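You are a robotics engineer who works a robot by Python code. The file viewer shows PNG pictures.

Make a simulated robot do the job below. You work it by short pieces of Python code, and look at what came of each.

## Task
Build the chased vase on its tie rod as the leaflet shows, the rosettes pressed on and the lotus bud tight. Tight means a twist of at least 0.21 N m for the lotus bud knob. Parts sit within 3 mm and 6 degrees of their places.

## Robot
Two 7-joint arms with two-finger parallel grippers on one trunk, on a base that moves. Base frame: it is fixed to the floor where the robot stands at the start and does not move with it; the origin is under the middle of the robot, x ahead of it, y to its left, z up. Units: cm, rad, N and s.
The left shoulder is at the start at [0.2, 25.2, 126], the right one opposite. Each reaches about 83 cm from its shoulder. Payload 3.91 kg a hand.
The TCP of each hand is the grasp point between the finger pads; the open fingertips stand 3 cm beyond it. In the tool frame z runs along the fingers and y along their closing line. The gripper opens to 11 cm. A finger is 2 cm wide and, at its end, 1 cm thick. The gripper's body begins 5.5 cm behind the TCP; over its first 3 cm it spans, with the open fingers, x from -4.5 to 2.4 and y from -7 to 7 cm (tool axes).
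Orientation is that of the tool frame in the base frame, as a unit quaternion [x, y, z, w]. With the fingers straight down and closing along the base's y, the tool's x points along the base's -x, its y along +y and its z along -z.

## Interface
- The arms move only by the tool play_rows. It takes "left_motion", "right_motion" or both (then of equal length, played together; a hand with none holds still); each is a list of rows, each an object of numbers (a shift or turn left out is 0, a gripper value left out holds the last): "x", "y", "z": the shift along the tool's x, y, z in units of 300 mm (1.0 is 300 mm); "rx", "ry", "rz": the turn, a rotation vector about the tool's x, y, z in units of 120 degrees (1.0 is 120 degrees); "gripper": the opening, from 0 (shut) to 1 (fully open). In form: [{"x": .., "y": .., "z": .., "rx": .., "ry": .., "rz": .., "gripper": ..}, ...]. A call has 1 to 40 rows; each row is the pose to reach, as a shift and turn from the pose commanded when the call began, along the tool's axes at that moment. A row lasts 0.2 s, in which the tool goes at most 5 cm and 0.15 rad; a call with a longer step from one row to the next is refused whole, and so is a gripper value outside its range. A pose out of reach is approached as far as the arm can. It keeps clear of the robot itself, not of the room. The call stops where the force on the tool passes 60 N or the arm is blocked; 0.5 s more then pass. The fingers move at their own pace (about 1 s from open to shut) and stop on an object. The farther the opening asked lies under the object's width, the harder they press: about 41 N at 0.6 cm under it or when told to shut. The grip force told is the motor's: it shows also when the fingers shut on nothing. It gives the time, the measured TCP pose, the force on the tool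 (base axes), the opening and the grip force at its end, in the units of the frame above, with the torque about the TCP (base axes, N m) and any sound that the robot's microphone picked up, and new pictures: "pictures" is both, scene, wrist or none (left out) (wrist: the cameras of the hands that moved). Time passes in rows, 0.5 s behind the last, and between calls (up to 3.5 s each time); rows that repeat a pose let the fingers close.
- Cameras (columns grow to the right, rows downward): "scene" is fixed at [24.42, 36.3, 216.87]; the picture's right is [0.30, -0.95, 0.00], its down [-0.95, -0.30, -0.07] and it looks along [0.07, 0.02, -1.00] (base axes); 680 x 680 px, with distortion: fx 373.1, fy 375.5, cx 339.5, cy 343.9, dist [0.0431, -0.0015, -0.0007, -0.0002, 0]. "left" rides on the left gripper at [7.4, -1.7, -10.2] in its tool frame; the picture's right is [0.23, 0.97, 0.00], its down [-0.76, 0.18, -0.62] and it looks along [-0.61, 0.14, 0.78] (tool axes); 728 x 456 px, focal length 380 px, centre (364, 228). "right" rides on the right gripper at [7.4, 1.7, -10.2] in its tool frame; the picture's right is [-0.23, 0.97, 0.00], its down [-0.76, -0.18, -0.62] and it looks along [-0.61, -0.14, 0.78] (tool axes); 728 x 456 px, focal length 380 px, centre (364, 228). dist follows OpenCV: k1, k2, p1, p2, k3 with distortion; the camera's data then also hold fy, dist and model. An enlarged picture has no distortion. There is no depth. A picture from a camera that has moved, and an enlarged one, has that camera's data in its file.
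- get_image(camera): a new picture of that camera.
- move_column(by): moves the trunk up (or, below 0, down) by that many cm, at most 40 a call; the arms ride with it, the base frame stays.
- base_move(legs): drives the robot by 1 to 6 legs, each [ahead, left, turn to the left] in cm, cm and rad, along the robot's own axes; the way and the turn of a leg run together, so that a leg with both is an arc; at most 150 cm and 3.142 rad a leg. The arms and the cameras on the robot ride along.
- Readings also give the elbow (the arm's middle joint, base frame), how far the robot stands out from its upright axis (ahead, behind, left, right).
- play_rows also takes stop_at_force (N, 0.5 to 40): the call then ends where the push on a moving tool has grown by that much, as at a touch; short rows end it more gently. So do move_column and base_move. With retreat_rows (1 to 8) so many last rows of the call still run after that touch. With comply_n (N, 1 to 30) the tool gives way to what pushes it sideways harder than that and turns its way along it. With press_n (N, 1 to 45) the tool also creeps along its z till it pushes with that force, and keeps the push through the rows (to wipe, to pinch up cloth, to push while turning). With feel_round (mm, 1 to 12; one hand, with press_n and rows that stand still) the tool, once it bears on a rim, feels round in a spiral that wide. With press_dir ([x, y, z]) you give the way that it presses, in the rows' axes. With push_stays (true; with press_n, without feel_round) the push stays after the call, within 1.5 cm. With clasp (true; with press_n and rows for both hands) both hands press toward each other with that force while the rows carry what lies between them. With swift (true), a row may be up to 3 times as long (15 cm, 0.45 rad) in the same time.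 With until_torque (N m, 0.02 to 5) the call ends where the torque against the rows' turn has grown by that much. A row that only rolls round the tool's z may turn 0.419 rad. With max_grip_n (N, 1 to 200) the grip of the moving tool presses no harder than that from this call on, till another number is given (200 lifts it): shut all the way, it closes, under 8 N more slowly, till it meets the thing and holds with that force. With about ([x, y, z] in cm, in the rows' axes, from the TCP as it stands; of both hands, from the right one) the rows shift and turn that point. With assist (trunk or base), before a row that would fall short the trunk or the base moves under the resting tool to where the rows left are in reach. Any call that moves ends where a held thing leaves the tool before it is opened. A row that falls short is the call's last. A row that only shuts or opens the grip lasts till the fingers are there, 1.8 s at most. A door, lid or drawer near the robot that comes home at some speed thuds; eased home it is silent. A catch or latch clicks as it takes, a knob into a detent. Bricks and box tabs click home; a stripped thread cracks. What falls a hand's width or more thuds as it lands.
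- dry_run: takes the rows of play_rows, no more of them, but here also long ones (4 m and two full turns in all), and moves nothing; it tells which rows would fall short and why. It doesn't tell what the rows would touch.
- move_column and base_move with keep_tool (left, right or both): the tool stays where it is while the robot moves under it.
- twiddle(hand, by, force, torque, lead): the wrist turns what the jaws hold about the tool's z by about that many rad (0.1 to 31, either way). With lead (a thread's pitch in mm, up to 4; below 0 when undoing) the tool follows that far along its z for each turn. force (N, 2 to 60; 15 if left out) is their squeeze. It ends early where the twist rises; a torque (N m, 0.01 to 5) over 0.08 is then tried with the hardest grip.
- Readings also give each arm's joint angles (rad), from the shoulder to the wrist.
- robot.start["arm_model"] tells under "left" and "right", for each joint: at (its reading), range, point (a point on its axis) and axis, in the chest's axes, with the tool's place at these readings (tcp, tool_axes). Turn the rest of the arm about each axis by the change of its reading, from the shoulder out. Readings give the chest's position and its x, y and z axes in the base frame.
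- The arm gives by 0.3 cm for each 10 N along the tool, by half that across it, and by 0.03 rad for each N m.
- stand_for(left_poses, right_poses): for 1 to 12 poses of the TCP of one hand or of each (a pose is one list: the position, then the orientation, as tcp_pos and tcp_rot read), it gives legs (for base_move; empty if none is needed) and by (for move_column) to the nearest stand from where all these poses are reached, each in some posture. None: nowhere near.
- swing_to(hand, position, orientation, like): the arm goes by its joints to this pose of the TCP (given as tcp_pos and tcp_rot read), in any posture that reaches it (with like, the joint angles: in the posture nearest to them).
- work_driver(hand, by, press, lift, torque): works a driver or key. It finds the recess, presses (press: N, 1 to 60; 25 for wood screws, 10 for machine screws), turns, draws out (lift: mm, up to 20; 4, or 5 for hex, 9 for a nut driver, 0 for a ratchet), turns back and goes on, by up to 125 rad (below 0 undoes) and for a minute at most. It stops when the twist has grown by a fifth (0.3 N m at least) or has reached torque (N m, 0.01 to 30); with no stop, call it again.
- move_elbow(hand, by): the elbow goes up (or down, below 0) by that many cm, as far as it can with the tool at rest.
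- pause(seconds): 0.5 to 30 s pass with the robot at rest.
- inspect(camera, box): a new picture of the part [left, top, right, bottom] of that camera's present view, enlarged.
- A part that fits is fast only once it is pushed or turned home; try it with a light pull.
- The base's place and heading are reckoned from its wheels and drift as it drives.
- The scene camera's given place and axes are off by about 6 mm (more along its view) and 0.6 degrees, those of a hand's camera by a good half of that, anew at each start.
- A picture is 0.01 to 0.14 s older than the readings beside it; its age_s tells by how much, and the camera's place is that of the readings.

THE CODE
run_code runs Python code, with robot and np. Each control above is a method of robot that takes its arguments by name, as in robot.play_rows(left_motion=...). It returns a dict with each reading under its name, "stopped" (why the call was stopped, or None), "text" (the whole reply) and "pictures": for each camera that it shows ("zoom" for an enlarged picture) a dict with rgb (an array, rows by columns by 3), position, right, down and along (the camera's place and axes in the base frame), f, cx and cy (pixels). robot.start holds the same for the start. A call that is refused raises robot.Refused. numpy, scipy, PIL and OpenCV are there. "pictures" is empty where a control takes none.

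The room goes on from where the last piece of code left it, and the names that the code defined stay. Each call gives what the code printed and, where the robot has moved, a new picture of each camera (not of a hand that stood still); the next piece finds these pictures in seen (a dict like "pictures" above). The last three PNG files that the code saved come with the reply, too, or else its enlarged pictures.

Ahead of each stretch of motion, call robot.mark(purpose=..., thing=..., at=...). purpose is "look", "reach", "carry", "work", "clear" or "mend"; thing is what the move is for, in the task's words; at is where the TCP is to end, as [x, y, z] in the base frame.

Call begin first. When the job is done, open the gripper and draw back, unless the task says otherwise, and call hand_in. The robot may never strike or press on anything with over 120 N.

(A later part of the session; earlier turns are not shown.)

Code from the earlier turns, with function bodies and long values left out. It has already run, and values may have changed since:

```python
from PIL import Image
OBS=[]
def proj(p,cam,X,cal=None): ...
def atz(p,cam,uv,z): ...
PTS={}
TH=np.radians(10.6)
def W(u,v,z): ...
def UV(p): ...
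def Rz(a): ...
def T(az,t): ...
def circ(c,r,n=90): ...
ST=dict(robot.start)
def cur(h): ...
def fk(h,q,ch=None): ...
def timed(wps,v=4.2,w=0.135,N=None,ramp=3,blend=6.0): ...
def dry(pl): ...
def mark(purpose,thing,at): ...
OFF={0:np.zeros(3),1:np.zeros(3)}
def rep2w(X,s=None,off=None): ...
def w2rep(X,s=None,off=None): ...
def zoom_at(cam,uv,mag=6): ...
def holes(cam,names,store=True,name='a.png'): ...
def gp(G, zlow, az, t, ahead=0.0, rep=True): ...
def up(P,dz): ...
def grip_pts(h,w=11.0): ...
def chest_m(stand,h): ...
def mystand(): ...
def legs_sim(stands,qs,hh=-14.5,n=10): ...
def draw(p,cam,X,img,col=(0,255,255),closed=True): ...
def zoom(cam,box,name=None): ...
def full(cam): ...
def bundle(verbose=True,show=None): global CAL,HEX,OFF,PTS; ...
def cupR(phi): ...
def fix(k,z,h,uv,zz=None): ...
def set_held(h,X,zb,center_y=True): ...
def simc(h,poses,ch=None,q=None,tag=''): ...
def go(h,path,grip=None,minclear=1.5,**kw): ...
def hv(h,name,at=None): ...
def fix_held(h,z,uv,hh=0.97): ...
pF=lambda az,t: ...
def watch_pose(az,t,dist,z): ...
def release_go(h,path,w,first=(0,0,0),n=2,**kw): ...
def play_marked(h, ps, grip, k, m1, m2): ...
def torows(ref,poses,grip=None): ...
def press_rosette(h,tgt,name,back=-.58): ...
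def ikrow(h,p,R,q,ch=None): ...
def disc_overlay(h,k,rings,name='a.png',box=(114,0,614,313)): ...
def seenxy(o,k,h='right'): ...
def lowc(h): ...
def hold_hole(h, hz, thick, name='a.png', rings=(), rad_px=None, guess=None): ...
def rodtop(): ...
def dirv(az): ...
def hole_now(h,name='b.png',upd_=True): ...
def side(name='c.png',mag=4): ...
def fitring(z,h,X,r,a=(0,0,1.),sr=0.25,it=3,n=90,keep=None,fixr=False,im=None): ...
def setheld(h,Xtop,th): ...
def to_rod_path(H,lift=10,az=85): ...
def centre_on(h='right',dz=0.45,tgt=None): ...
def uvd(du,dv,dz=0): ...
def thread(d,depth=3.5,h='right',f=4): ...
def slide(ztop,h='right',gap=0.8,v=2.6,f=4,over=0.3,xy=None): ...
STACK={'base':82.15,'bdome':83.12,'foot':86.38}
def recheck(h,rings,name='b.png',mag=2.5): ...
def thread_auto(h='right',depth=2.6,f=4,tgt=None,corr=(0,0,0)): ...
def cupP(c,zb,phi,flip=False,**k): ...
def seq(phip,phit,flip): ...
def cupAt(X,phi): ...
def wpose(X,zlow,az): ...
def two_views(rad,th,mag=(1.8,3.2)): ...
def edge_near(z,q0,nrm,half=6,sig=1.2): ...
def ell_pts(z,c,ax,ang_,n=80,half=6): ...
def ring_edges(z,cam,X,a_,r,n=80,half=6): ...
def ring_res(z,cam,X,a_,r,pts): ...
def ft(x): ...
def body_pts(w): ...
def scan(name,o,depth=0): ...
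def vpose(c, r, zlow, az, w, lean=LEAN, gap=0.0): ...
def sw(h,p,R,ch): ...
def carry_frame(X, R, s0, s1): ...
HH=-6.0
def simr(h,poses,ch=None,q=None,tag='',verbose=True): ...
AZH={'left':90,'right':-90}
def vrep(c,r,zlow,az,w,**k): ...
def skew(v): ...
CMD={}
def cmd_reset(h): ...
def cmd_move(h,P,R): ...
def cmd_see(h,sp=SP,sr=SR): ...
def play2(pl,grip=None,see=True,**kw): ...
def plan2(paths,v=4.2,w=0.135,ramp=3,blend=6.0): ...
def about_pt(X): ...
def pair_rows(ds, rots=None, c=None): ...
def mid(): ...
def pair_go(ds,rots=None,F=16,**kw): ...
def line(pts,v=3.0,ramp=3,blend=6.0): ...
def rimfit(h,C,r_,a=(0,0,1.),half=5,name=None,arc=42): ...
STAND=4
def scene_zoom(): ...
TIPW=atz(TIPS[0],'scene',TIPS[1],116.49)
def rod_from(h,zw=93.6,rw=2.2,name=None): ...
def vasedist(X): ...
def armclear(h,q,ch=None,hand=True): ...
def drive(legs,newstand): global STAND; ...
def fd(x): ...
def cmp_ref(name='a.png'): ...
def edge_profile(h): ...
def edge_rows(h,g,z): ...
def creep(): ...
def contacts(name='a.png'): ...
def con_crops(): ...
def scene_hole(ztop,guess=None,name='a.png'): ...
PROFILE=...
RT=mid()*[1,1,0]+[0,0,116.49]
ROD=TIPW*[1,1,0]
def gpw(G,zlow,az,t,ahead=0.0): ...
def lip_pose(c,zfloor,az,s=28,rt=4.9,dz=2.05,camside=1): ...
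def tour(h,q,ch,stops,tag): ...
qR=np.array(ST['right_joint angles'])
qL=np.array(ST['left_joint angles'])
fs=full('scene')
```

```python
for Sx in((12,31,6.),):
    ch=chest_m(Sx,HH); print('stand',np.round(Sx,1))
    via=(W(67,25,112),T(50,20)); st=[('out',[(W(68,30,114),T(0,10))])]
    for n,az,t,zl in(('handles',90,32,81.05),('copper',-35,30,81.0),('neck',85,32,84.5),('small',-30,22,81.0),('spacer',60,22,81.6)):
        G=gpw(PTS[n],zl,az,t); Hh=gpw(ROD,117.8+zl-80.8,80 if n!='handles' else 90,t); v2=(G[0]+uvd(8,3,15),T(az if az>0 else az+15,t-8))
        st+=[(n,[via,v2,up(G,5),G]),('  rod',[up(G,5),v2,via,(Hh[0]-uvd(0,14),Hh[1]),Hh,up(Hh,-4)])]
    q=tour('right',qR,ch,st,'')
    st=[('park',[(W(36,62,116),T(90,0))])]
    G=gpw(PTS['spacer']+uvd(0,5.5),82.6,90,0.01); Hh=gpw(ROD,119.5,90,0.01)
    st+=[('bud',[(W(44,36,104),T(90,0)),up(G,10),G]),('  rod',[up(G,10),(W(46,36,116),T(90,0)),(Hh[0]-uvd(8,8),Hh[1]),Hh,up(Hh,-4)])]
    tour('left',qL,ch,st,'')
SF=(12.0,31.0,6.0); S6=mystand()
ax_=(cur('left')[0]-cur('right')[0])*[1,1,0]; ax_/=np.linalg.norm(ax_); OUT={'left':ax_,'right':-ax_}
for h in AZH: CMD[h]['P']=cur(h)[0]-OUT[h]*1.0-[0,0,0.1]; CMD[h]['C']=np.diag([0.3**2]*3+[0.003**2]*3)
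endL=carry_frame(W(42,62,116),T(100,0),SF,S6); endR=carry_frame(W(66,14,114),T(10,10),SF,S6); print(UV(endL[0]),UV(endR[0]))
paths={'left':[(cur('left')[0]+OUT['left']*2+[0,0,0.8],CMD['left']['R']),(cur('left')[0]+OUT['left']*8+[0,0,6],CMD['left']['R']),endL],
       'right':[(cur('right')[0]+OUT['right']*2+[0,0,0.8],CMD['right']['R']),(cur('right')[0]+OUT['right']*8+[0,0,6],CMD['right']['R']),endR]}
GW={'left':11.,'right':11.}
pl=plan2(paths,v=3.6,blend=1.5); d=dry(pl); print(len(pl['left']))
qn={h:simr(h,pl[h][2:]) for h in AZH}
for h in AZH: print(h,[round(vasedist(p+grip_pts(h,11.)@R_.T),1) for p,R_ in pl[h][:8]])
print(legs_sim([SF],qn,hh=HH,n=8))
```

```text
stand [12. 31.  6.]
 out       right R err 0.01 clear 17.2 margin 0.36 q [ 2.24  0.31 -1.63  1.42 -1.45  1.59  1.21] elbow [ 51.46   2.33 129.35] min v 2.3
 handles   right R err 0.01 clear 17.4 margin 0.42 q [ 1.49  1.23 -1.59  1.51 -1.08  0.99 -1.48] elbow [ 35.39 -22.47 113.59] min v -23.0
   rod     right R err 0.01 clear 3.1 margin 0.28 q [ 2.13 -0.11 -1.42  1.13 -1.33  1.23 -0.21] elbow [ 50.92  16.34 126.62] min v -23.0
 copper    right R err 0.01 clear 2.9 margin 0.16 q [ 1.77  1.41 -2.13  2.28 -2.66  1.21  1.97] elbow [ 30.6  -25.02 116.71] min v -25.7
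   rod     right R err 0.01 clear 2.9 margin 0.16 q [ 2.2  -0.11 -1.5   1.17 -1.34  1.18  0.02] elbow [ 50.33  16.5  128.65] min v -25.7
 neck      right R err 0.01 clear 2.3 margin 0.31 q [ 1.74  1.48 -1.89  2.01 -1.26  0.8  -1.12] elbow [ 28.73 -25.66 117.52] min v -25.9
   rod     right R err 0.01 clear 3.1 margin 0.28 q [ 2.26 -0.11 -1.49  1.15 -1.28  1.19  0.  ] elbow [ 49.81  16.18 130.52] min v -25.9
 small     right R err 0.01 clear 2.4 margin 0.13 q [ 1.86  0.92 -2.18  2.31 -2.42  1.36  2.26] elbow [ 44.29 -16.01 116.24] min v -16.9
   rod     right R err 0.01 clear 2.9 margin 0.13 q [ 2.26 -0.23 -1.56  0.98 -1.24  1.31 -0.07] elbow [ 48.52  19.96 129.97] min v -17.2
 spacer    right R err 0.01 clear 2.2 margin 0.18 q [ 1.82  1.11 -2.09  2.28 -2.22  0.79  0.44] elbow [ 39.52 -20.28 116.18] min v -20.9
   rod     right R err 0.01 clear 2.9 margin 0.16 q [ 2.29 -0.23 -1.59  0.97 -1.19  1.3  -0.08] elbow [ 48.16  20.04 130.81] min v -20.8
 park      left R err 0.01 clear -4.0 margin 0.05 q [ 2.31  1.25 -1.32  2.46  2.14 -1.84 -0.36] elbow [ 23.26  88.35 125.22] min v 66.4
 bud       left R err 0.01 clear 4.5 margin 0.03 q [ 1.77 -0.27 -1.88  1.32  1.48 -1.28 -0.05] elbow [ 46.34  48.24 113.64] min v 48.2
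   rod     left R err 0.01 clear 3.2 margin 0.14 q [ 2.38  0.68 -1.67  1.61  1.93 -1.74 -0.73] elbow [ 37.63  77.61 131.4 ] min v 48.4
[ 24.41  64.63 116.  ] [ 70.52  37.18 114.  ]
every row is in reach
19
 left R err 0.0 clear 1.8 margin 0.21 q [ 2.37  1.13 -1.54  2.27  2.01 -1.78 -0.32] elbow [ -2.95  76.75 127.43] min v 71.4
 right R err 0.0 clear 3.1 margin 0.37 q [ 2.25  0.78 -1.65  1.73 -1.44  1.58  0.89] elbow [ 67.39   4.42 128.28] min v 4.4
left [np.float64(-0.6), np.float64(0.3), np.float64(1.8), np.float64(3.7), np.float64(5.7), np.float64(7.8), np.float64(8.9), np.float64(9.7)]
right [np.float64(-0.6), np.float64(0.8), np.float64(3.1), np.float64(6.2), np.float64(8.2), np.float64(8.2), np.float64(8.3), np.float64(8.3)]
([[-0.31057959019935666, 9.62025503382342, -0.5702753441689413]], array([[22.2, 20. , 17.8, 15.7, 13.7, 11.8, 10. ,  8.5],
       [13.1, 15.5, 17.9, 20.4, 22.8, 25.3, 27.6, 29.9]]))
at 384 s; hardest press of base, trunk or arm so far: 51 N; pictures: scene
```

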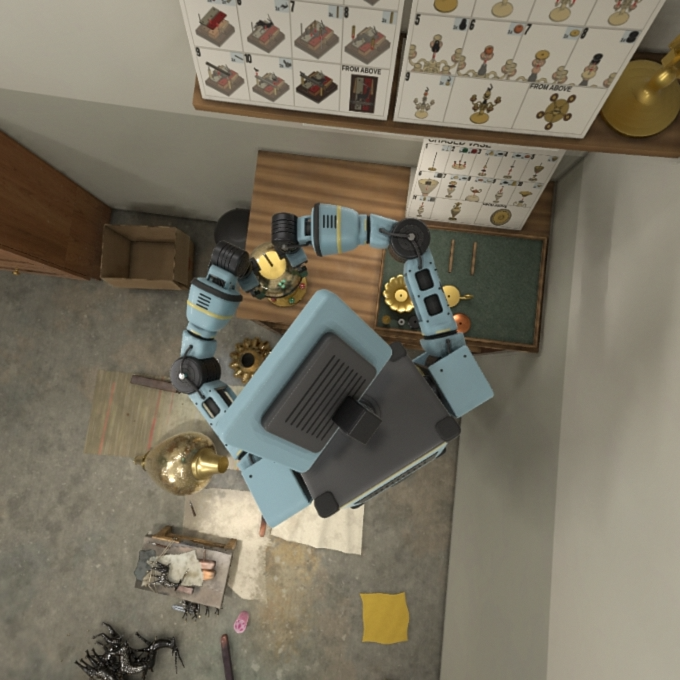

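```python
import inspect as _i
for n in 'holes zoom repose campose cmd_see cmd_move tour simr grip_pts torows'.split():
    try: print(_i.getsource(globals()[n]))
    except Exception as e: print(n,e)
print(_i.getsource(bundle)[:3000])
for h in pl:
    print(h, UV(cur(h)[0]), ST[h+'_gripper_width'])
    for p,R in pl[h]: print('  ',UV(p).round(1), UV(R[:,2]).round(2), UV(R[:,1]).round(2))
print(GW, AZH)
print(ST['left_joint angles'],ST['right_joint angles'])
```

```text
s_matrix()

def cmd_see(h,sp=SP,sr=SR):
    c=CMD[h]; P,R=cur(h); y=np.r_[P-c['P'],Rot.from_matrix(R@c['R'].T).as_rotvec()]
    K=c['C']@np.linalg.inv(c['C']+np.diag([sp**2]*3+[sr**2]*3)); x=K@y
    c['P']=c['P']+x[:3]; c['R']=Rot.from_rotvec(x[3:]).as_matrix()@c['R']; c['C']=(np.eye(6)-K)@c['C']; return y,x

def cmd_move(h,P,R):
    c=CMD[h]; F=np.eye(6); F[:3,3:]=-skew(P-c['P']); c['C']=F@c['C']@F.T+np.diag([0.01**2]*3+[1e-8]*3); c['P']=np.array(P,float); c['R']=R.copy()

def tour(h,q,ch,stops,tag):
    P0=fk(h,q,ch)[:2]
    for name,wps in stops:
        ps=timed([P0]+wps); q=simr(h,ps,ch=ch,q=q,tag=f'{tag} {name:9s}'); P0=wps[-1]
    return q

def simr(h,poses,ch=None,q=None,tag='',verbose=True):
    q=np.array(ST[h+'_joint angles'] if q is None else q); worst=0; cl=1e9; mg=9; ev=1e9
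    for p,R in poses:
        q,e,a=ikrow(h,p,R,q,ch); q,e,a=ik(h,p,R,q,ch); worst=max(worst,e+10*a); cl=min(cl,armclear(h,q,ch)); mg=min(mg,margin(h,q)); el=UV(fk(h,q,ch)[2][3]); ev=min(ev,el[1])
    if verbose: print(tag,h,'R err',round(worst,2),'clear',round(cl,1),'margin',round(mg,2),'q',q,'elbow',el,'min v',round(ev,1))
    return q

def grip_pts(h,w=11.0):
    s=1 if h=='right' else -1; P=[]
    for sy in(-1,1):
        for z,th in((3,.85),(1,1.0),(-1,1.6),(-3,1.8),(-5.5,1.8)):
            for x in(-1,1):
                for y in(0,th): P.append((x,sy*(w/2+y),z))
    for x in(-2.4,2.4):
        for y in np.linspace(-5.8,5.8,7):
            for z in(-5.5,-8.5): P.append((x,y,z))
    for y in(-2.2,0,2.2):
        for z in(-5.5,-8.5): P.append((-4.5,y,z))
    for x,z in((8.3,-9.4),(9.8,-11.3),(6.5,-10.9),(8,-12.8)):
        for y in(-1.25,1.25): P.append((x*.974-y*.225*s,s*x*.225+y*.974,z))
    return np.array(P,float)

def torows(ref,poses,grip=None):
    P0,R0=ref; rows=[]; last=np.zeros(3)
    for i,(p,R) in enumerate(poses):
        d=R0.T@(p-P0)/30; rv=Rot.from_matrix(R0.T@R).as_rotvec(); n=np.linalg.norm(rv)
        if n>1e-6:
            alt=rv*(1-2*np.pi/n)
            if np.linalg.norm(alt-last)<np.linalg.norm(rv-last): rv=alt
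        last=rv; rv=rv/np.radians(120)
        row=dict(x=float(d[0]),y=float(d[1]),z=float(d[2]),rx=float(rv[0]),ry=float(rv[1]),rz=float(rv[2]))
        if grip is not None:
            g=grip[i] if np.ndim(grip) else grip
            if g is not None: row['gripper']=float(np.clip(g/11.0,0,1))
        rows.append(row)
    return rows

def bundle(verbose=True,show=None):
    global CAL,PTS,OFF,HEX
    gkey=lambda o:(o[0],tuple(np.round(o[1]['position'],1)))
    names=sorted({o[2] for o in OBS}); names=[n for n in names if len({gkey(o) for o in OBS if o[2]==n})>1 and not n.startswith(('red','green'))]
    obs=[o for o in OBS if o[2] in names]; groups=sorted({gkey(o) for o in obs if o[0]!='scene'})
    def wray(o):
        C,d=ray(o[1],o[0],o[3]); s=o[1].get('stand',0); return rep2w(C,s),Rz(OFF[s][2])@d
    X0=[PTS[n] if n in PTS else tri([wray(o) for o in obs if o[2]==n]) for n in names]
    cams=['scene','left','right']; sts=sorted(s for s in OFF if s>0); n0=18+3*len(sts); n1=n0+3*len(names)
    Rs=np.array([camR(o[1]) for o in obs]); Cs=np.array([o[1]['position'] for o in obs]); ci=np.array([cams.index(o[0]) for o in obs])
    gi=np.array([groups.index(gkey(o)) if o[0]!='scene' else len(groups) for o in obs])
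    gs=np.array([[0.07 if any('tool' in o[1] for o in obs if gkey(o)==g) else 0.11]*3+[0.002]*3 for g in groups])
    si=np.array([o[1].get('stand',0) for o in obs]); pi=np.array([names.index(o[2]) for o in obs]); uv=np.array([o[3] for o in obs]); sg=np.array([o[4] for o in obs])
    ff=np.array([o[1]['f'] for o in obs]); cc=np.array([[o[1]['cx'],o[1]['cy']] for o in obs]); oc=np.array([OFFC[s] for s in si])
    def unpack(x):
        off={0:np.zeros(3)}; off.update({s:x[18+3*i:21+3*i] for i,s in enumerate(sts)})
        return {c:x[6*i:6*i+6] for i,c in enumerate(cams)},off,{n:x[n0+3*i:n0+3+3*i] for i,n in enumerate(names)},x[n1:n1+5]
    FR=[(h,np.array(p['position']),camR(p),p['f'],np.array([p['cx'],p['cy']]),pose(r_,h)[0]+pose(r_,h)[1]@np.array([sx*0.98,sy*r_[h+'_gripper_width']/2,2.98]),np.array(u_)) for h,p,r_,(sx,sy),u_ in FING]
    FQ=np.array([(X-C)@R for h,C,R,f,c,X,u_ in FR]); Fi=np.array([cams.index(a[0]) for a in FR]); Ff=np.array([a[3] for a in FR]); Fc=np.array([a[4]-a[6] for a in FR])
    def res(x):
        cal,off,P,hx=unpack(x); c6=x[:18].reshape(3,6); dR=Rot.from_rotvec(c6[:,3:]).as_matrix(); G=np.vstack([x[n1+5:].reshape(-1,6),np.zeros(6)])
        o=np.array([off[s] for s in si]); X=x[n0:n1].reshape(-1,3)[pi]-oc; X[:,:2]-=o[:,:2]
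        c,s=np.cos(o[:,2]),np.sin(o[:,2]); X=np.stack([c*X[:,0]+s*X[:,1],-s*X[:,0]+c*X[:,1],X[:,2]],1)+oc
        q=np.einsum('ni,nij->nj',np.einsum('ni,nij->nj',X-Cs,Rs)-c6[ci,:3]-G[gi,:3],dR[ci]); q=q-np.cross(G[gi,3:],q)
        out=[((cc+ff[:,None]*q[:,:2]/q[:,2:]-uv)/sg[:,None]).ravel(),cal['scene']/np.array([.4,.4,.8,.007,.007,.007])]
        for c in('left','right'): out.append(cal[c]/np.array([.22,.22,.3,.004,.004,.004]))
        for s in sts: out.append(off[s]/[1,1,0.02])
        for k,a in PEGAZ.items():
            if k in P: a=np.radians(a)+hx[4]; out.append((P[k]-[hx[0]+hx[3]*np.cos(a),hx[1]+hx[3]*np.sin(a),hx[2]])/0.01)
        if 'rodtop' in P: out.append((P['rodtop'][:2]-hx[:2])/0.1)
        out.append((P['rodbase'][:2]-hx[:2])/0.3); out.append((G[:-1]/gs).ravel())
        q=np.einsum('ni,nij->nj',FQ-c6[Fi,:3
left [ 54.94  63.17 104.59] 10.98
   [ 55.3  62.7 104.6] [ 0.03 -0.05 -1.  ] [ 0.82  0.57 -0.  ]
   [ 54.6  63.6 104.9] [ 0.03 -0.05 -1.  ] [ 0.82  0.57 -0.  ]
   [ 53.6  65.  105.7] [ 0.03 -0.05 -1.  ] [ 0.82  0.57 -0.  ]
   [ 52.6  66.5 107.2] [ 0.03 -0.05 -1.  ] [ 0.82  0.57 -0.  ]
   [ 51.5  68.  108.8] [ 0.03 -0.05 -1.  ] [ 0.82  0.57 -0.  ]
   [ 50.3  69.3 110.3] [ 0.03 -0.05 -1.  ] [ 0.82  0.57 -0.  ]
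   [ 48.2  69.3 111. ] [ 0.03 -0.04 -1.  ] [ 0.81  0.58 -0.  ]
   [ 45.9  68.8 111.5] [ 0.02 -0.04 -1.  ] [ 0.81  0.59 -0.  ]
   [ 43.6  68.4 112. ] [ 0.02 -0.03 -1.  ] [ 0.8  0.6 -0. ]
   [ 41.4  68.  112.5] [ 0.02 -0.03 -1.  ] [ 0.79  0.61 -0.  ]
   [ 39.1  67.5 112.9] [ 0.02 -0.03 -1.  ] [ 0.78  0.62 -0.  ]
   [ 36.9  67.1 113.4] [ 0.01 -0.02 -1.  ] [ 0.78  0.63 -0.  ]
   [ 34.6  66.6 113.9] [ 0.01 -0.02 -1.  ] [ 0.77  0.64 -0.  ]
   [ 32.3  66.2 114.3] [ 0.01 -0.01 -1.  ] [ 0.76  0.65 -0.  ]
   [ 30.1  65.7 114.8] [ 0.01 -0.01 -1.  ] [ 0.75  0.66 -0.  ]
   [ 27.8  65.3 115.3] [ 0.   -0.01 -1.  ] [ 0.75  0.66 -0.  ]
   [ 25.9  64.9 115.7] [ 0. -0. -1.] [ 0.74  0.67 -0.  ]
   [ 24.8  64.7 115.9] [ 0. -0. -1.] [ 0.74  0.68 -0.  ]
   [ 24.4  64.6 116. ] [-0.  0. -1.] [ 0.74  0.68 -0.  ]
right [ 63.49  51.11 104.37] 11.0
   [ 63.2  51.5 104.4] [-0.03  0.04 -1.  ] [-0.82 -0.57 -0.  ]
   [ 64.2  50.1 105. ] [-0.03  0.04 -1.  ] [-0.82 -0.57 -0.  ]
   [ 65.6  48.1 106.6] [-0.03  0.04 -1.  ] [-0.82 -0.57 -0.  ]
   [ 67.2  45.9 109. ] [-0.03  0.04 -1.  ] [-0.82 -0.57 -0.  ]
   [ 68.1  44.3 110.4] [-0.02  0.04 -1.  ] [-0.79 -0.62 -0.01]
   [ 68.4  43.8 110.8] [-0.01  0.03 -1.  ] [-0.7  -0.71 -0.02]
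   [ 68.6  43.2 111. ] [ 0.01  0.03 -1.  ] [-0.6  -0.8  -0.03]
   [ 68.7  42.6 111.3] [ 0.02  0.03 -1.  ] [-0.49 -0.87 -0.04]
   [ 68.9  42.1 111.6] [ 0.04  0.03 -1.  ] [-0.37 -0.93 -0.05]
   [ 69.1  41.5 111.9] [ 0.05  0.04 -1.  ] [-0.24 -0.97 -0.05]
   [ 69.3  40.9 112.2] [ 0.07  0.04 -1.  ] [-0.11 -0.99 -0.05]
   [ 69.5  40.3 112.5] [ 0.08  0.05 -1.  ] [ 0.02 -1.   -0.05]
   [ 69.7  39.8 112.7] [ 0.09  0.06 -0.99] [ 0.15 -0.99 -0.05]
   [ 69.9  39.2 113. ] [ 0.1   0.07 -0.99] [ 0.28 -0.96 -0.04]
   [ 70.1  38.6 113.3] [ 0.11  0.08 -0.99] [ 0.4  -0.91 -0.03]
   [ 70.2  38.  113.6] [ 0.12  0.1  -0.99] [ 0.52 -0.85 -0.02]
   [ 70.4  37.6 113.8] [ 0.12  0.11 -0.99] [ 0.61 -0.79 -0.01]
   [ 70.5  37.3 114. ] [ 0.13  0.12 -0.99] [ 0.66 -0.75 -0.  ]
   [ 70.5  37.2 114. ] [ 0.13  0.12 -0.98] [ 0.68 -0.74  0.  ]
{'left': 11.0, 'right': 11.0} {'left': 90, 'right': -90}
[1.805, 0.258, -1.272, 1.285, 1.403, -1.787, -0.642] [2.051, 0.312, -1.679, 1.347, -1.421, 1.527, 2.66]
at 384 s; hardest press of base, trunk or arm so far: 51 N; pictures: none, as the robot has not moved
```

```python
mark('clear','brass dome',pl['right'][-1][0])
N=len(pl['right'])
r=play2(pl,{'right':[11]*6+[9.3]*(N-6)},pictures='both')
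cmd_reset('left'); cmd_reset('right'); GW['right']=9.3
```

```text
t 388.3 stopped: None
  left uvz [ 24.42  64.52 116.11] F [0.1, 0.4, 0.3] M [-0.02, -0.04, 0.0] w 10.91 g 0.1 elbow [ -1.68  77.77 124.59] q [2.124, 1.117, -1.264, 2.278, 1.979, -1.871, -0.271]
  right uvz [ 70.31  37.08 114.13] F [0.5, -0.4, 0.3] M [0.0, 0.04, 0.0] w 9.3 g 0.1 elbow [ 67.58   4.36 126.43] q [2.161, 0.782, -1.529, 1.74, -1.496, 1.644, 0.901]
  > left joints allow a turn about the tool's z of: [2.793, -3.316]
  > right joints allow a turn about the tool's z of: [2.094, -3.84]
  > hardest press of base, trunk or arm so far: 51 N
  > stops so far: 2
  miss left [ 0.01 -0.11  0.11] [-0.07 -0.36 -0.36]
  miss right [-0.21 -0.1   0.13] [ 0.26 -0.05 -0.18]
at 388 s; hardest press of base, trunk or arm so far: 51 N; pictures: scene, right, left
```

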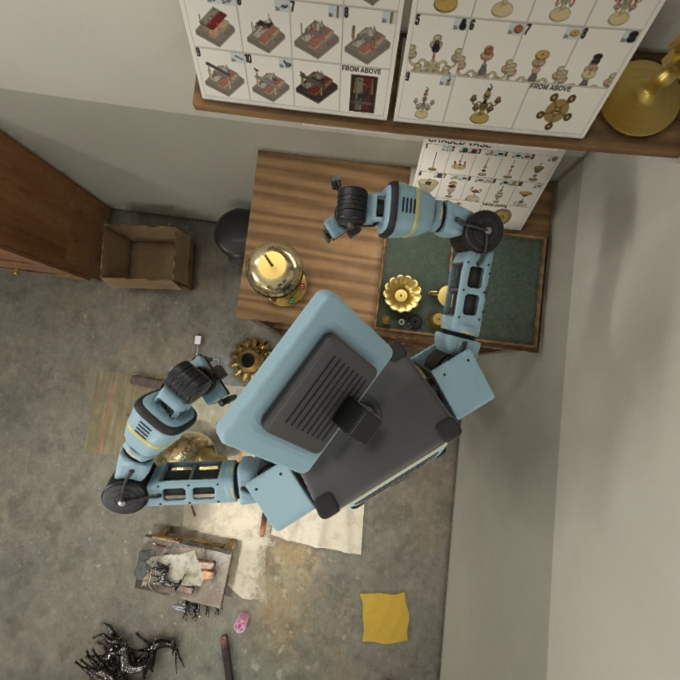

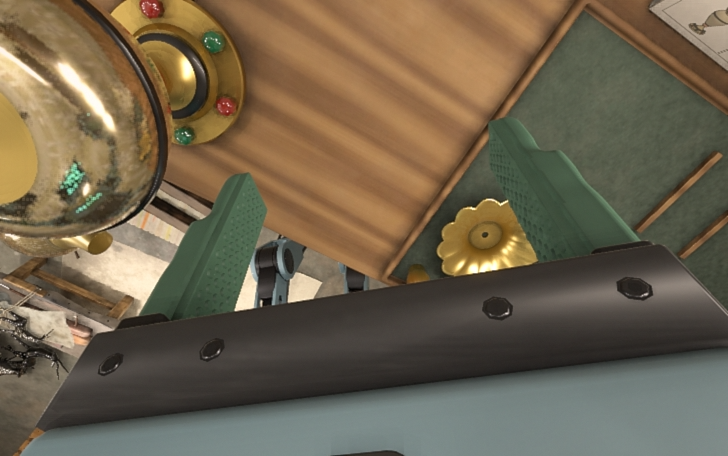

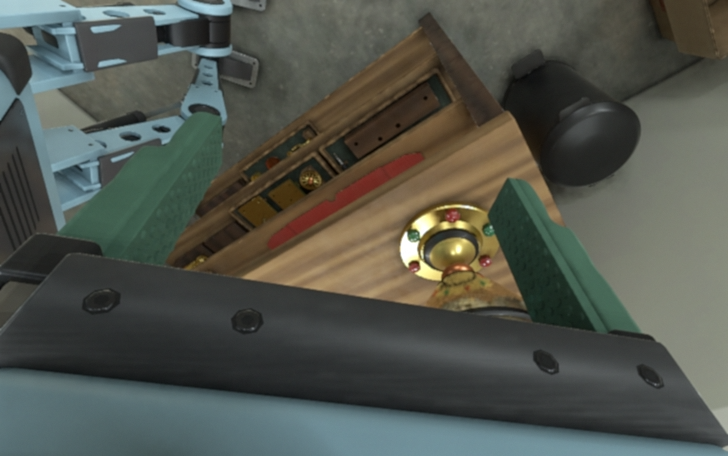

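```python
z=scene_zoom(); im=z['rgb'].copy()
for zz,rr in ((105.8,4.1),(101.2,8.92),(116.49,0.3)):
    draw(z,'scene',circ(TIPW*[1,1,0]+[0,0,zz],rr),im,(255,0,0))
Image.fromarray(im).save('a.png')
f=full('right'); zz=zoom_at('right',(120,130),2.5); Image.fromarray(zz['rgb']).save('b.png')
qn={h:np.array(ST[h+'_joint angles']) for h in('left','right')}
SF=(12,31,6)
legs,cl=legs_sim([SF],qn,hh=HH); print(legs,cl,mystand())
```

```text
[[-0.31057959019935666, 9.62025503382342, -0.5702753441689413]] [[22.4 20.7 18.9 17.2 15.5 13.9 12.4 10.9  9.5  8.4]
 [13.4 15.3 17.2 19.2 21.2 23.2 25.2 27.1 28.9 30.8]] (np.float64(15.890295471955847), np.float64(22.3381514412885), np.float64(38.674370381250796))
at 388 s; hardest press of base, trunk or arm so far: 51 N; pictures: a.png, b.png
```

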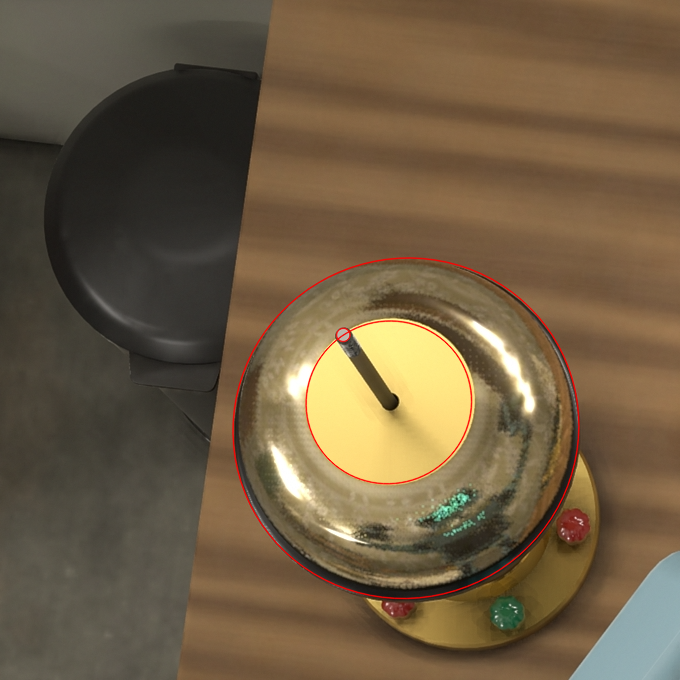

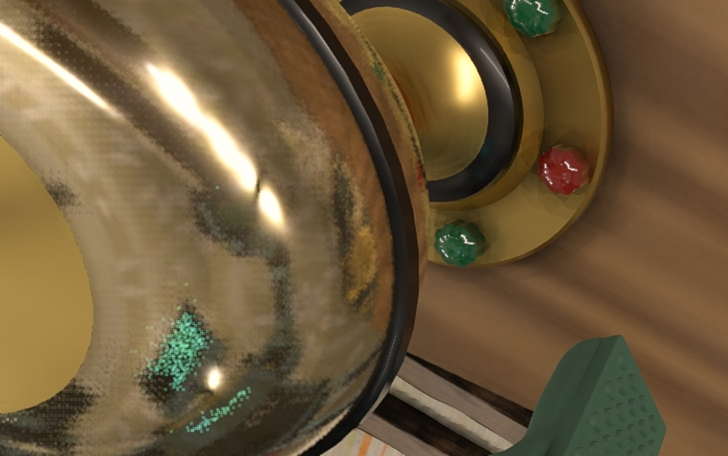

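```python
mark('reach','handles',W(62,-3.5,90))
r=drive(legs,7)
print(mystand())
```

```text
t 394.2 stopped: stopped in leg 1: the robot was blocked (the scanner: something stands in the base's way); the commanded pose is now the measured one
  left uvz [ 38.84  62.73 116.03] F [-0.6, 0.8, 0.2] M [0.02, 0.03, -0.01] w 10.91 g 0.1 elbow [ 21.34  86.14 124.63] q [2.126, 1.117, -1.265, 2.278, 1.979, -1.873, -0.262]
  right uvz [ 67.37  17.71 114.14] F [0.5, 0.1, -0.1] M [-0.01, 0.0, 0.0] w 9.3 g 0.1 elbow [ 50.32 -10.04 126.87] q [2.162, 0.78, -1.529, 1.74, -1.494, 1.646, 0.904]
  > hardest press of base, trunk or arm so far: 51 N
  > stops so far: 3
  > stopped in leg 1: the robot was blocked (the scanner: something stands in the base's way); the commanded pose is now the measured one
(np.float64(11.896879926519095), np.float64(29.15914347188523), np.float64(12.031832907667518))
(np.float64(11.896879926519095), np.float64(29.15914347188523), np.float64(12.031832907667518))
at 394 s; hardest press of base, trunk or arm so far: 51 N; pictures: scene, right, left
```

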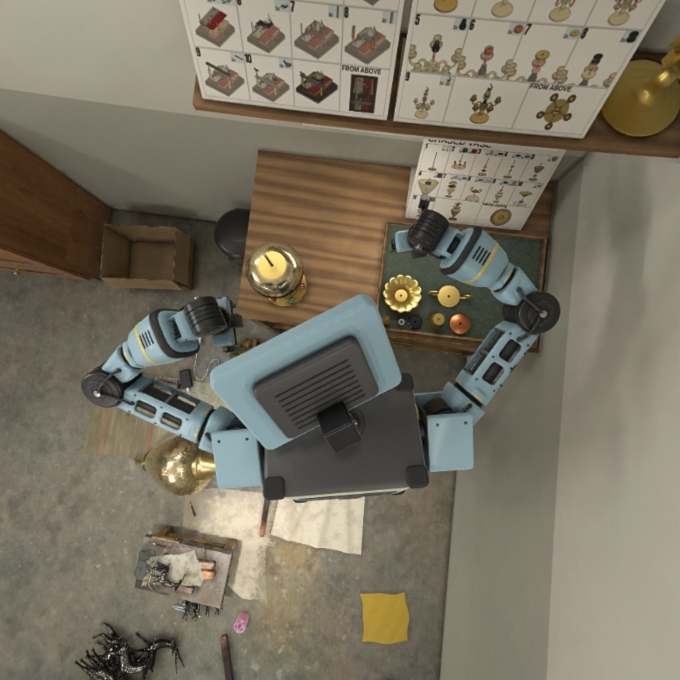

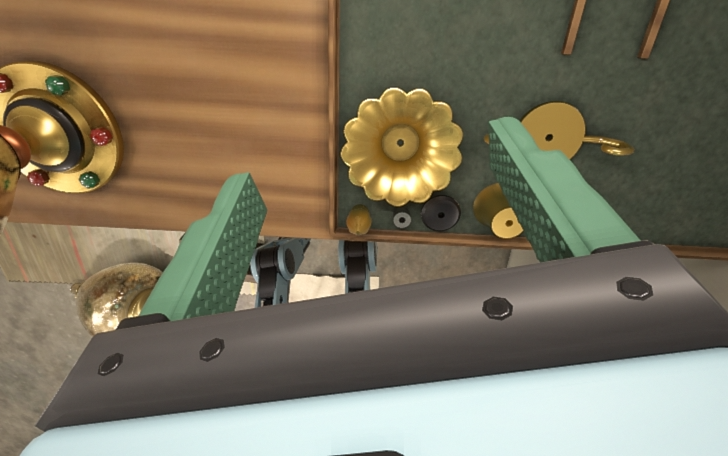

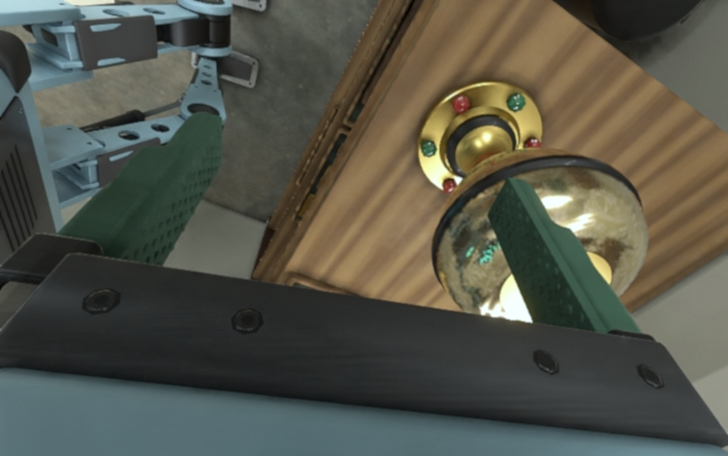

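```python
a=robot.start['pictures']['scene']['rgb']; b=seen['scene']['rgb']
im=np.hstack([a[300:620,60:380],b[300:620,60:380]]); Image.fromarray(im).resize((1280,640),Image.BICUBIC).save('c.png')
fs=full('scene'); z=zoom_at('scene',(485,185),4.5); Image.fromarray(z['rgb']).save('b.png')
```

```text
at 394 s; hardest press of base, trunk or arm so far: 51 N; pictures: c.png, b.png
```

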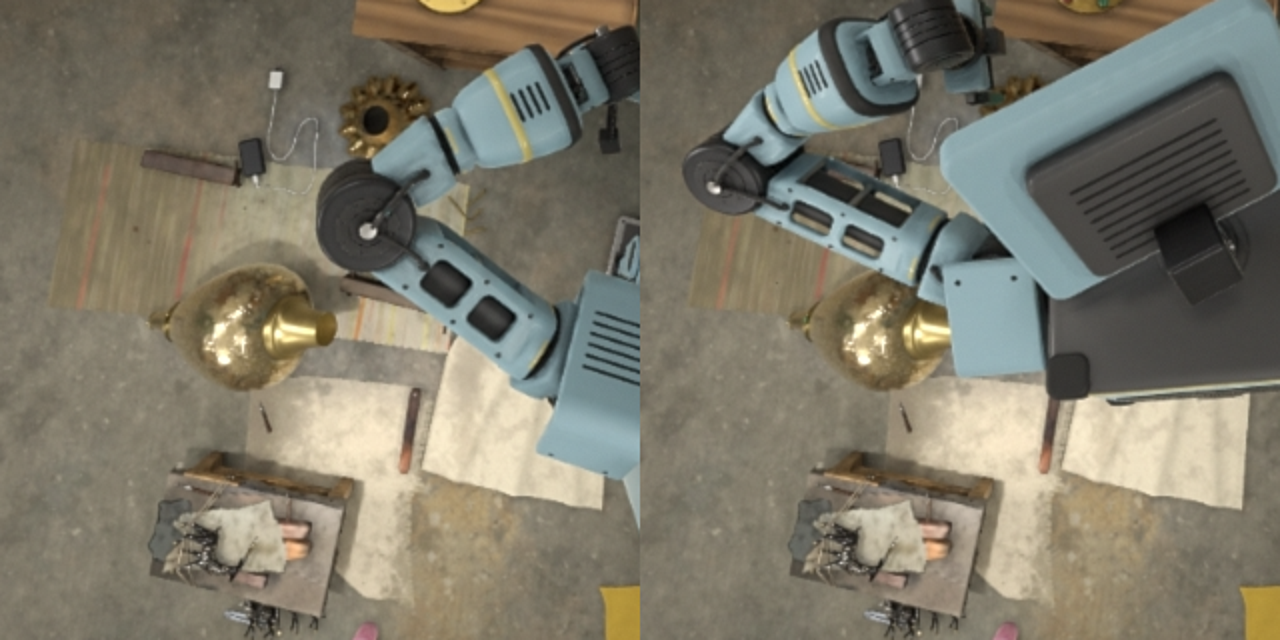

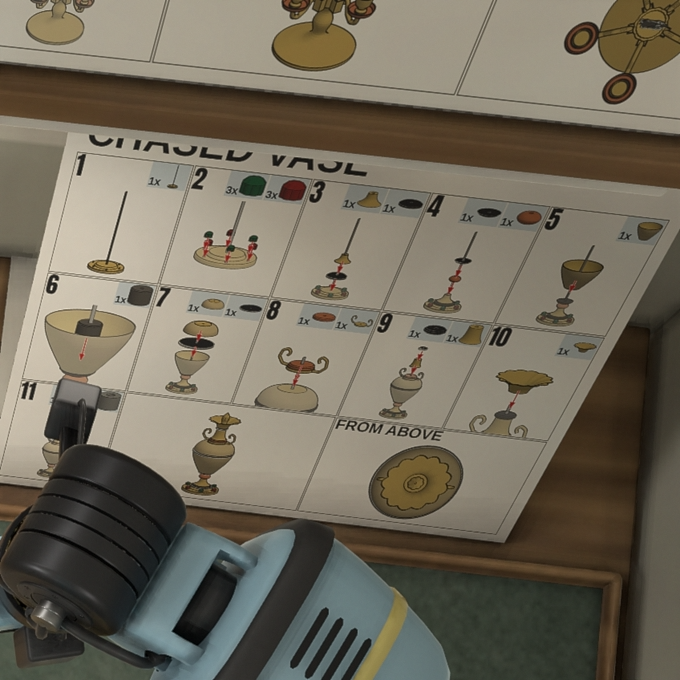

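```python
z=zoom('scene',[460,170,530,240]); Image.fromarray(np.clip(z['rgb']*1.4,0,255).astype(np.uint8)).save('b.png')
z=zoom('scene',[466,178,496,208]); Image.fromarray(np.clip(z['rgb']*1.4,0,255).astype(np.uint8)).save('c.png')
hs=holes('right',['handles','lip','small','spacer','neck'],store=False)
```

```text
at 394 s; hardest press of base, trunk or arm so far: 51 N; pictures: b.png, c.png, a.png
```

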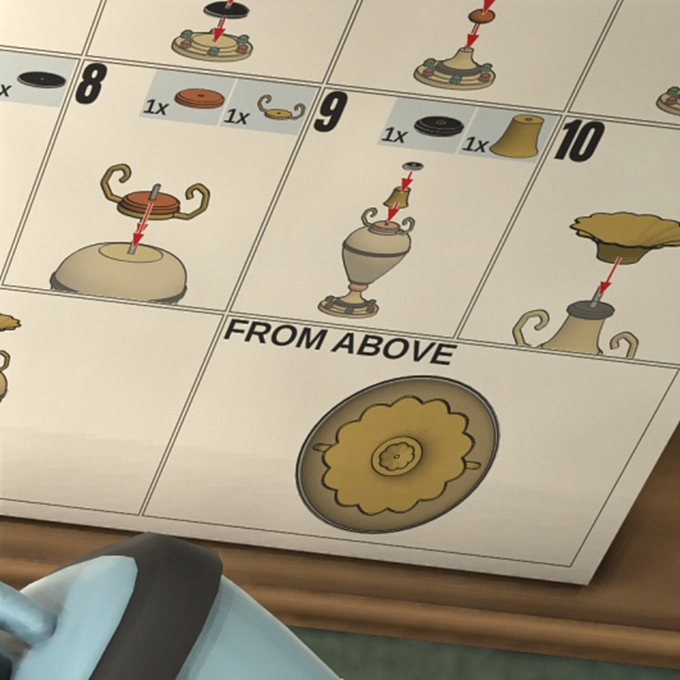

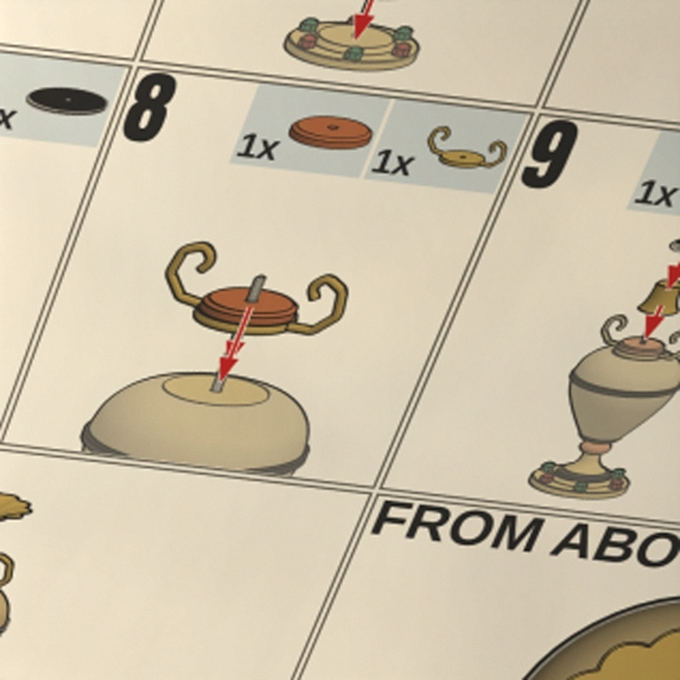

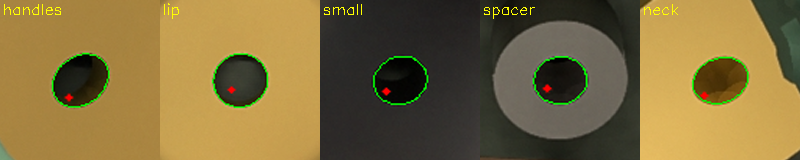

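```python
for n,(z,c) in hs.items(): OBS.append(('right',z,n,c,1.5))
bundle(show=['handles','lip','small','spacer','neck','rodtop','copper','bud'])
RT=w2rep(TIPW); print('RT',UV(RT), UV(TIPW))
cmd_reset('left'); cmd_reset('right')
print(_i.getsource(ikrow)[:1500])
```

```text
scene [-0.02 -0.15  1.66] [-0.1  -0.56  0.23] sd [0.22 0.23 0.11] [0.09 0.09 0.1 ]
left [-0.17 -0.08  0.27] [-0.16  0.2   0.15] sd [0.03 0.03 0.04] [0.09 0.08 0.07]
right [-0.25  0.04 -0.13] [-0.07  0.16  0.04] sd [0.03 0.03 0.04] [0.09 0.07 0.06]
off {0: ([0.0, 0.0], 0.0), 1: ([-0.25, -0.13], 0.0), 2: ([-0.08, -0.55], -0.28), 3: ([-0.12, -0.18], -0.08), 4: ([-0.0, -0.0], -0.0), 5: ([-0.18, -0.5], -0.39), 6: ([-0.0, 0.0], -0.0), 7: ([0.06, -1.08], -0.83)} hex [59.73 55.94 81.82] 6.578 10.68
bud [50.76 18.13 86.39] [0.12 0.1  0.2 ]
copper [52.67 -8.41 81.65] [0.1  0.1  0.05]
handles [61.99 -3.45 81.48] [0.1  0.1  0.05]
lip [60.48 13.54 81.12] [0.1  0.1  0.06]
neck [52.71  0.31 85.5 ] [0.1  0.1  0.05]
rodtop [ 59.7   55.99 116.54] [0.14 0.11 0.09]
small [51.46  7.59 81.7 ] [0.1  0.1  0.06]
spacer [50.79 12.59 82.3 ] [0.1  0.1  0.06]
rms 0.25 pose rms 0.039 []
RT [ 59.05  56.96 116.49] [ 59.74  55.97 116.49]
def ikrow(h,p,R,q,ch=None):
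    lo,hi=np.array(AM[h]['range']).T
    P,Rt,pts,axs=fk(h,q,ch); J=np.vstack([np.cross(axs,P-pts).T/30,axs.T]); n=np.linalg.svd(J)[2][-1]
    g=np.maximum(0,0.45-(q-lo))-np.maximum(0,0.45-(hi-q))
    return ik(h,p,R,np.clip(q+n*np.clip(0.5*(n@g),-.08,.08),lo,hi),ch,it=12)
at 394 s; hardest press of base, trunk or arm so far: 51 N; pictures: none, as the robot has not moved
```

```python
def rp(u,v,z,az,t): return (w2rep(W(u,v,z)),Rz(-OFF[STAND][2])@T(az,t))
q=np.array(ST['right_joint angles']); P0=cur('right')
print(UV(P0[0]),UV(P0[1][:,0]),UV(P0[1][:,2]))
PROF0=list(PROFILE)
def trip(q,P0,name,az,t,zl,azr,tr,ztop,th,w):
    GW['right']=w
    G=gp(PTS[name],zl,az,t); dz=PTS[name][2]-th   # bottom z
    Hh=gp(TIPW,zl-dz+117.8,azr,tr); S=gp(TIPW,zl-dz+ztop,azr,tr)
    via=rp(67,25,112,50,20); v2=(G[0]+uvd(8,3,15),T(az,t-8))
    stops=[('hover',[v2,up(G,4)]),('grasp',[G]),('carry',[up(G,5),(G[0]+uvd(6,5,18),G[1]),(Hh[0]+uvd(0,-14,0),Hh[1]),Hh]),('seat',[S]),('back',[up(S,2),(S[0]+uvd(0,-10,8),S[1]),via])]
    q=tour('right',q,None,stops,name) if False else q
    for nm,wps in stops:
        ps=timed([P0]+wps); q=simr('right',ps,q=q,tag=f'{name} {nm:6s} n={len(ps)}'); P0=wps[-1]
    return q,P0
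q,P0=trip(q,P0,'handles',90,32,81.05,90,32,105.8,0.68,9)
q,P0=trip(q,P0,'copper',-35,30,81.0,90,30,106.5,0.86,9)
q,P0=trip(q,P0,'neck',85,32,84.5,80,32,107.35,4.72,6)
q,P0=trip(q,P0,'small',-30,22,81.0,80,22,112.07,0.92,6.5)
GW['right']=9.3
```

```text
[ 67.37  17.71 114.14] [0.95 0.27 0.17] [ 0.17  0.05 -0.98]
handles hover  n=16 right R err 0.01 clear 27.9 margin 0.38 q [ 1.53  1.39 -1.61  1.66 -1.08  0.97 -1.38] elbow [ 36.32 -24.24 116.72] min v -24.2
handles grasp  n=4 right R err 0.0 clear 49.0 margin 0.86 q [ 1.46  1.34 -1.64  1.59 -1.05  0.89 -1.45] elbow [ 37.44 -23.47 115.36] min v -24.2
handles carry  n=22 right R err 0.01 clear 4.2 margin 0.34 q [ 2.2  -0.07 -1.45  1.09 -1.26  1.24 -0.18] elbow [ 51.42  17.22 129.83] min v -24.2
handles seat   n=6 right R err 0.01 clear -0.9 margin 0.34 q [ 2.03 -0.02 -1.58  1.24 -1.39  1.05 -0.13] elbow [ 53.18  15.92 123.99] min v 15.9
handles back   n=12 right R err 0.01 clear -0.9 margin 0.38 q [ 2.23  0.7  -1.7   1.78 -1.46  1.27  0.42] elbow [ 51.23  -7.57 128.36] min v -7.6
copper hover  n=18 right R err 0.02 clear 19.5 margin 0.11 q [ 1.88  1.55 -2.19  2.41 -2.61  1.31  1.96] elbow [ 31.61 -26.26 118.3 ] min v -26.3
copper grasp  n=4 right R err 0.01 clear 43.6 margin 0.12 q [ 1.74  1.47 -2.18  2.32 -2.71  1.25  2.06] elbow [ 33.9  -25.38 117.42] min v -26.2
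copper carry  n=28 right R err 0.01 clear 4.2 margin 0.07 q [ 2.2  -0.09 -1.44  1.05 -1.27  1.29 -0.2 ] elbow [ 51.04  18.07 129.93] min v -26.3
copper seat   n=6 right R err 0.01 clear -1.3 margin 0.31 q [ 2.04 -0.04 -1.56  1.21 -1.38  1.1  -0.14] elbow [ 52.86  16.69 124.43] min v 16.7
copper back   n=12 right R err 0.01 clear -1.1 margin 0.36 q [ 2.21  0.7  -1.68  1.78 -1.47  1.29  0.42] elbow [ 51.31  -7.58 128.04] min v -7.6
neck hover  n=13 right R err 0.01 clear 20.8 margin 0.38 q [ 1.81  1.63 -1.9   2.14 -1.3   0.85 -1.01] elbow [ 29.23 -26.94 119.11] min v -26.9
neck grasp  n=4 right R err 0.01 clear 45.5 margin 0.38 q [ 1.75  1.58 -1.96  2.08 -1.31  0.73 -1.06] elbow [ 30.94 -26.47 118.58] min v -26.9
neck carry  n=21 right R err 0.01 clear 5.2 margin 0.33 q [ 2.33 -0.07 -1.53  1.08 -1.2   1.21  0.  ] elbow [ 49.89  17.18 133.68] min v -26.9
neck seat   n=6 right R err 0.01 clear 1.0 margin 0.33 q [ 2.2  -0.02 -1.65  1.27 -1.32  1.02  0.1 ] elbow [ 52.07  15.9  129.27] min v 15.9
neck back   n=12 right R err 0.01 clear 1.4 margin 0.38 q [ 2.32  0.68 -1.82  1.78 -1.4   1.2   0.41] elbow [ 50.67  -7.37 130.43] min v -7.4
small hover  n=17 right R err 0.0 clear 20.3 margin 0.09 q [ 1.97  0.97 -2.24  2.42 -2.34  1.41  2.35] elbow [ 47.56 -15.49 119.52] min v -15.5
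small grasp  n=4 right R err 0.01 clear 30.1 margin 0.1 q [ 1.8   0.95 -2.19  2.34 -2.45  1.4   2.35] elbow [ 47.5  -15.19 116.12] min v -15.6
small carry  n=26 right R err 0.01 clear 3.0 margin 0.08 q [ 2.25 -0.2  -1.47  0.91 -1.31  1.41 -0.04] elbow [ 49.06  21.18 131.14] min v -16.2
small seat   n=5 right R err 0.0 clear 1.5 margin 0.21 q [ 2.17 -0.16 -1.53  1.04 -1.35  1.31  0.01] elbow [ 50.52  20.12 128.56] min v 20.1
small back   n=12 right R err 0.01 clear 2.1 margin 0.24 q [ 2.18  0.7  -1.64  1.78 -1.48  1.31  0.42] elbow [ 51.48  -7.59 127.36] min v -7.6
at 394 s; hardest press of base, trunk or arm so far: 51 N; pictures: none, as the robot has not moved
```

```python
def surf(c,prof,n=48):
    pr=np.array(prof,float); t=np.linspace(0,1,6)[:,None,None]; pp=(pr[:-1]*(1-t)+pr[1:]*t).reshape(-1,2); a=np.linspace(0,2*np.pi,n,endpoint=False)
    return np.array([[c[0]+r*np.cos(k),c[1]+r*np.sin(k),z] for z,r in pp for k in a])
OBST={'neck':surf(PTS['neck'],[(80.8,3.13),(82.5,2.6),(85.5,2.05),(85.5,0.4)]),
 'copper':surf(PTS['copper'],[(80.8,3.72),(81.66,3.72),(81.66,0.4)]),
 'small':surf(PTS['small'],[(80.8,2.57),(81.71,2.57),(81.71,0.4)]),
 'spacer':surf(PTS['spacer'],[(80.8,1.13),(82.3,1.13)]),
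 'bud':surf(PTS['bud'],[(80.8,1.2),(83,1.55),(85,1.2),(86.4,0.1)]),
 'lip':surf(PTS['lip'],[(80.8,2.4),(82.6,3.6),(83.95,6.8)])}
def loops(c,z0,yaw=0.0):
    pr=np.array([(3.9,0.35),(5.5,0.4),(7.0,1.4),(7.65,3.0),(7.3,4.6),(6.1,5.25),(5.0,4.7),(4.9,3.8),(5.5,3.4)]); t=np.linspace(0,1,6)[:,None,None]; pp=(pr[:-1]*(1-t)+pr[1:]*t).transpose(1,0,2).reshape(-1,2)
    d=Rz(yaw)@uvd(0,1,0); return np.array([np.array([c[0],c[1],z0+h])+s*r*d for s in(-1,1) for r,h in pp])
def hand_dense(h,w):
    s=1 if h=='right' else -1; P=[]
    for sy in(-1,1):
        for z in np.arange(3,-5.6,-0.5):
            th=np.interp(-z,[-3,-1,1,3,5.5],[.85,1.0,1.6,1.8,1.8])
            for x in np.linspace(-1,1,5):
                for y in(0,th/2,th): P.append((x,sy*(w/2+y),z))
    for z in(-5.5,-7,-8.5):
        for x in np.linspace(-2.4,2.4,9):
            for y in np.linspace(-5.8,5.8,21): P.append((x,y,z))
        for x in np.linspace(-4.5,-2.4,5):
            for y in np.linspace(-2.2,2.2,9): P.append((x,y,z))
    return np.vstack([np.array(P,float),grip_pts(h,w)[-8:]])
from scipy.spatial import cKDTree
def clr(h,G,w,obs):
    X=G[0]+hand_dense(h,w)@G[1].T; t=cKDTree(X); return {k:round(float(t.query(v)[0].min()),2) for k,v in obs.items()}
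ob=dict(OBST); ob['loops']=loops(PTS['handles'],80.8)
for az in(55,65,75,90,105):
    for t in(28,32): print(az,t,clr('right',gpw(PTS['handles'],81.0,az,t),9.2,ob))
f=full('right'); z=zoom_at('right',(560,140),4); im=z['rgb'].copy()
L=w2rep(loops(PTS['handles'],80.8)); draw(z,'right',L[:48],im,(255,0,0),closed=False); draw(z,'right',L[48:],im,(255,0,0),closed=False); Image.fromarray(im).save('a.png')
fs=full('scene'); z=zoom_at('scene',proj(fs,'scene',PTS['handles']),8); im=z['rgb'].copy(); L=loops(PTS['handles'],80.8); draw(z,'scene',L[:48],im,(255,0,0),closed=False); draw(z,'scene',L[48:],im,(255,0,0),closed=False); Image.fromarray(im).save('b.png')
```

```text
55 28 {'neck': 1.33, 'copper': 4.73, 'small': 7.02, 'spacer': 12.7, 'bud': 17.18, 'lip': 6.11, 'loops': 1.81}
55 32 {'neck': 1.28, 'copper': 4.49, 'small': 7.04, 'spacer': 12.73, 'bud': 17.21, 'lip': 6.13, 'loops': 1.58}
65 28 {'neck': 1.45, 'copper': 3.88, 'small': 6.98, 'spacer': 12.88, 'bud': 17.5, 'lip': 6.86, 'loops': 1.5}
65 32 {'neck': 1.45, 'copper': 3.67, 'small': 7.01, 'spacer': 12.92, 'bud': 17.54, 'lip': 6.89, 'loops': 1.34}
75 28 {'neck': 1.48, 'copper': 3.04, 'small': 7.21, 'spacer': 13.28, 'bud': 18.02, 'lip': 7.74, 'loops': 1.28}
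75 32 {'neck': 1.49, 'copper': 2.88, 'small': 7.26, 'spacer': 13.34, 'bud': 18.07, 'lip': 7.78, 'loops': 1.07}
90 28 {'neck': 1.47, 'copper': 2.07, 'small': 8.01, 'spacer': 14.25, 'bud': 19.12, 'lip': 8.96, 'loops': 1.18}
90 32 {'neck': 1.55, 'copper': 1.98, 'small': 8.08, 'spacer': 14.32, 'bud': 19.18, 'lip': 9.0, 'loops': 0.92}
105 28 {'neck': 2.1, 'copper': 1.44, 'small': 9.21, 'spacer': 15.54, 'bud': 20.46, 'lip': 8.57, 'loops': 1.28}
105 32 {'neck': 2.19, 'copper': 1.4, 'small': 9.28, 'spacer': 15.61, 'bud': 20.52, 'lip': 8.61, 'loops': 1.07}
at 394 s; hardest press of base, trunk or arm so far: 51 N; pictures: a.png, b.png
```

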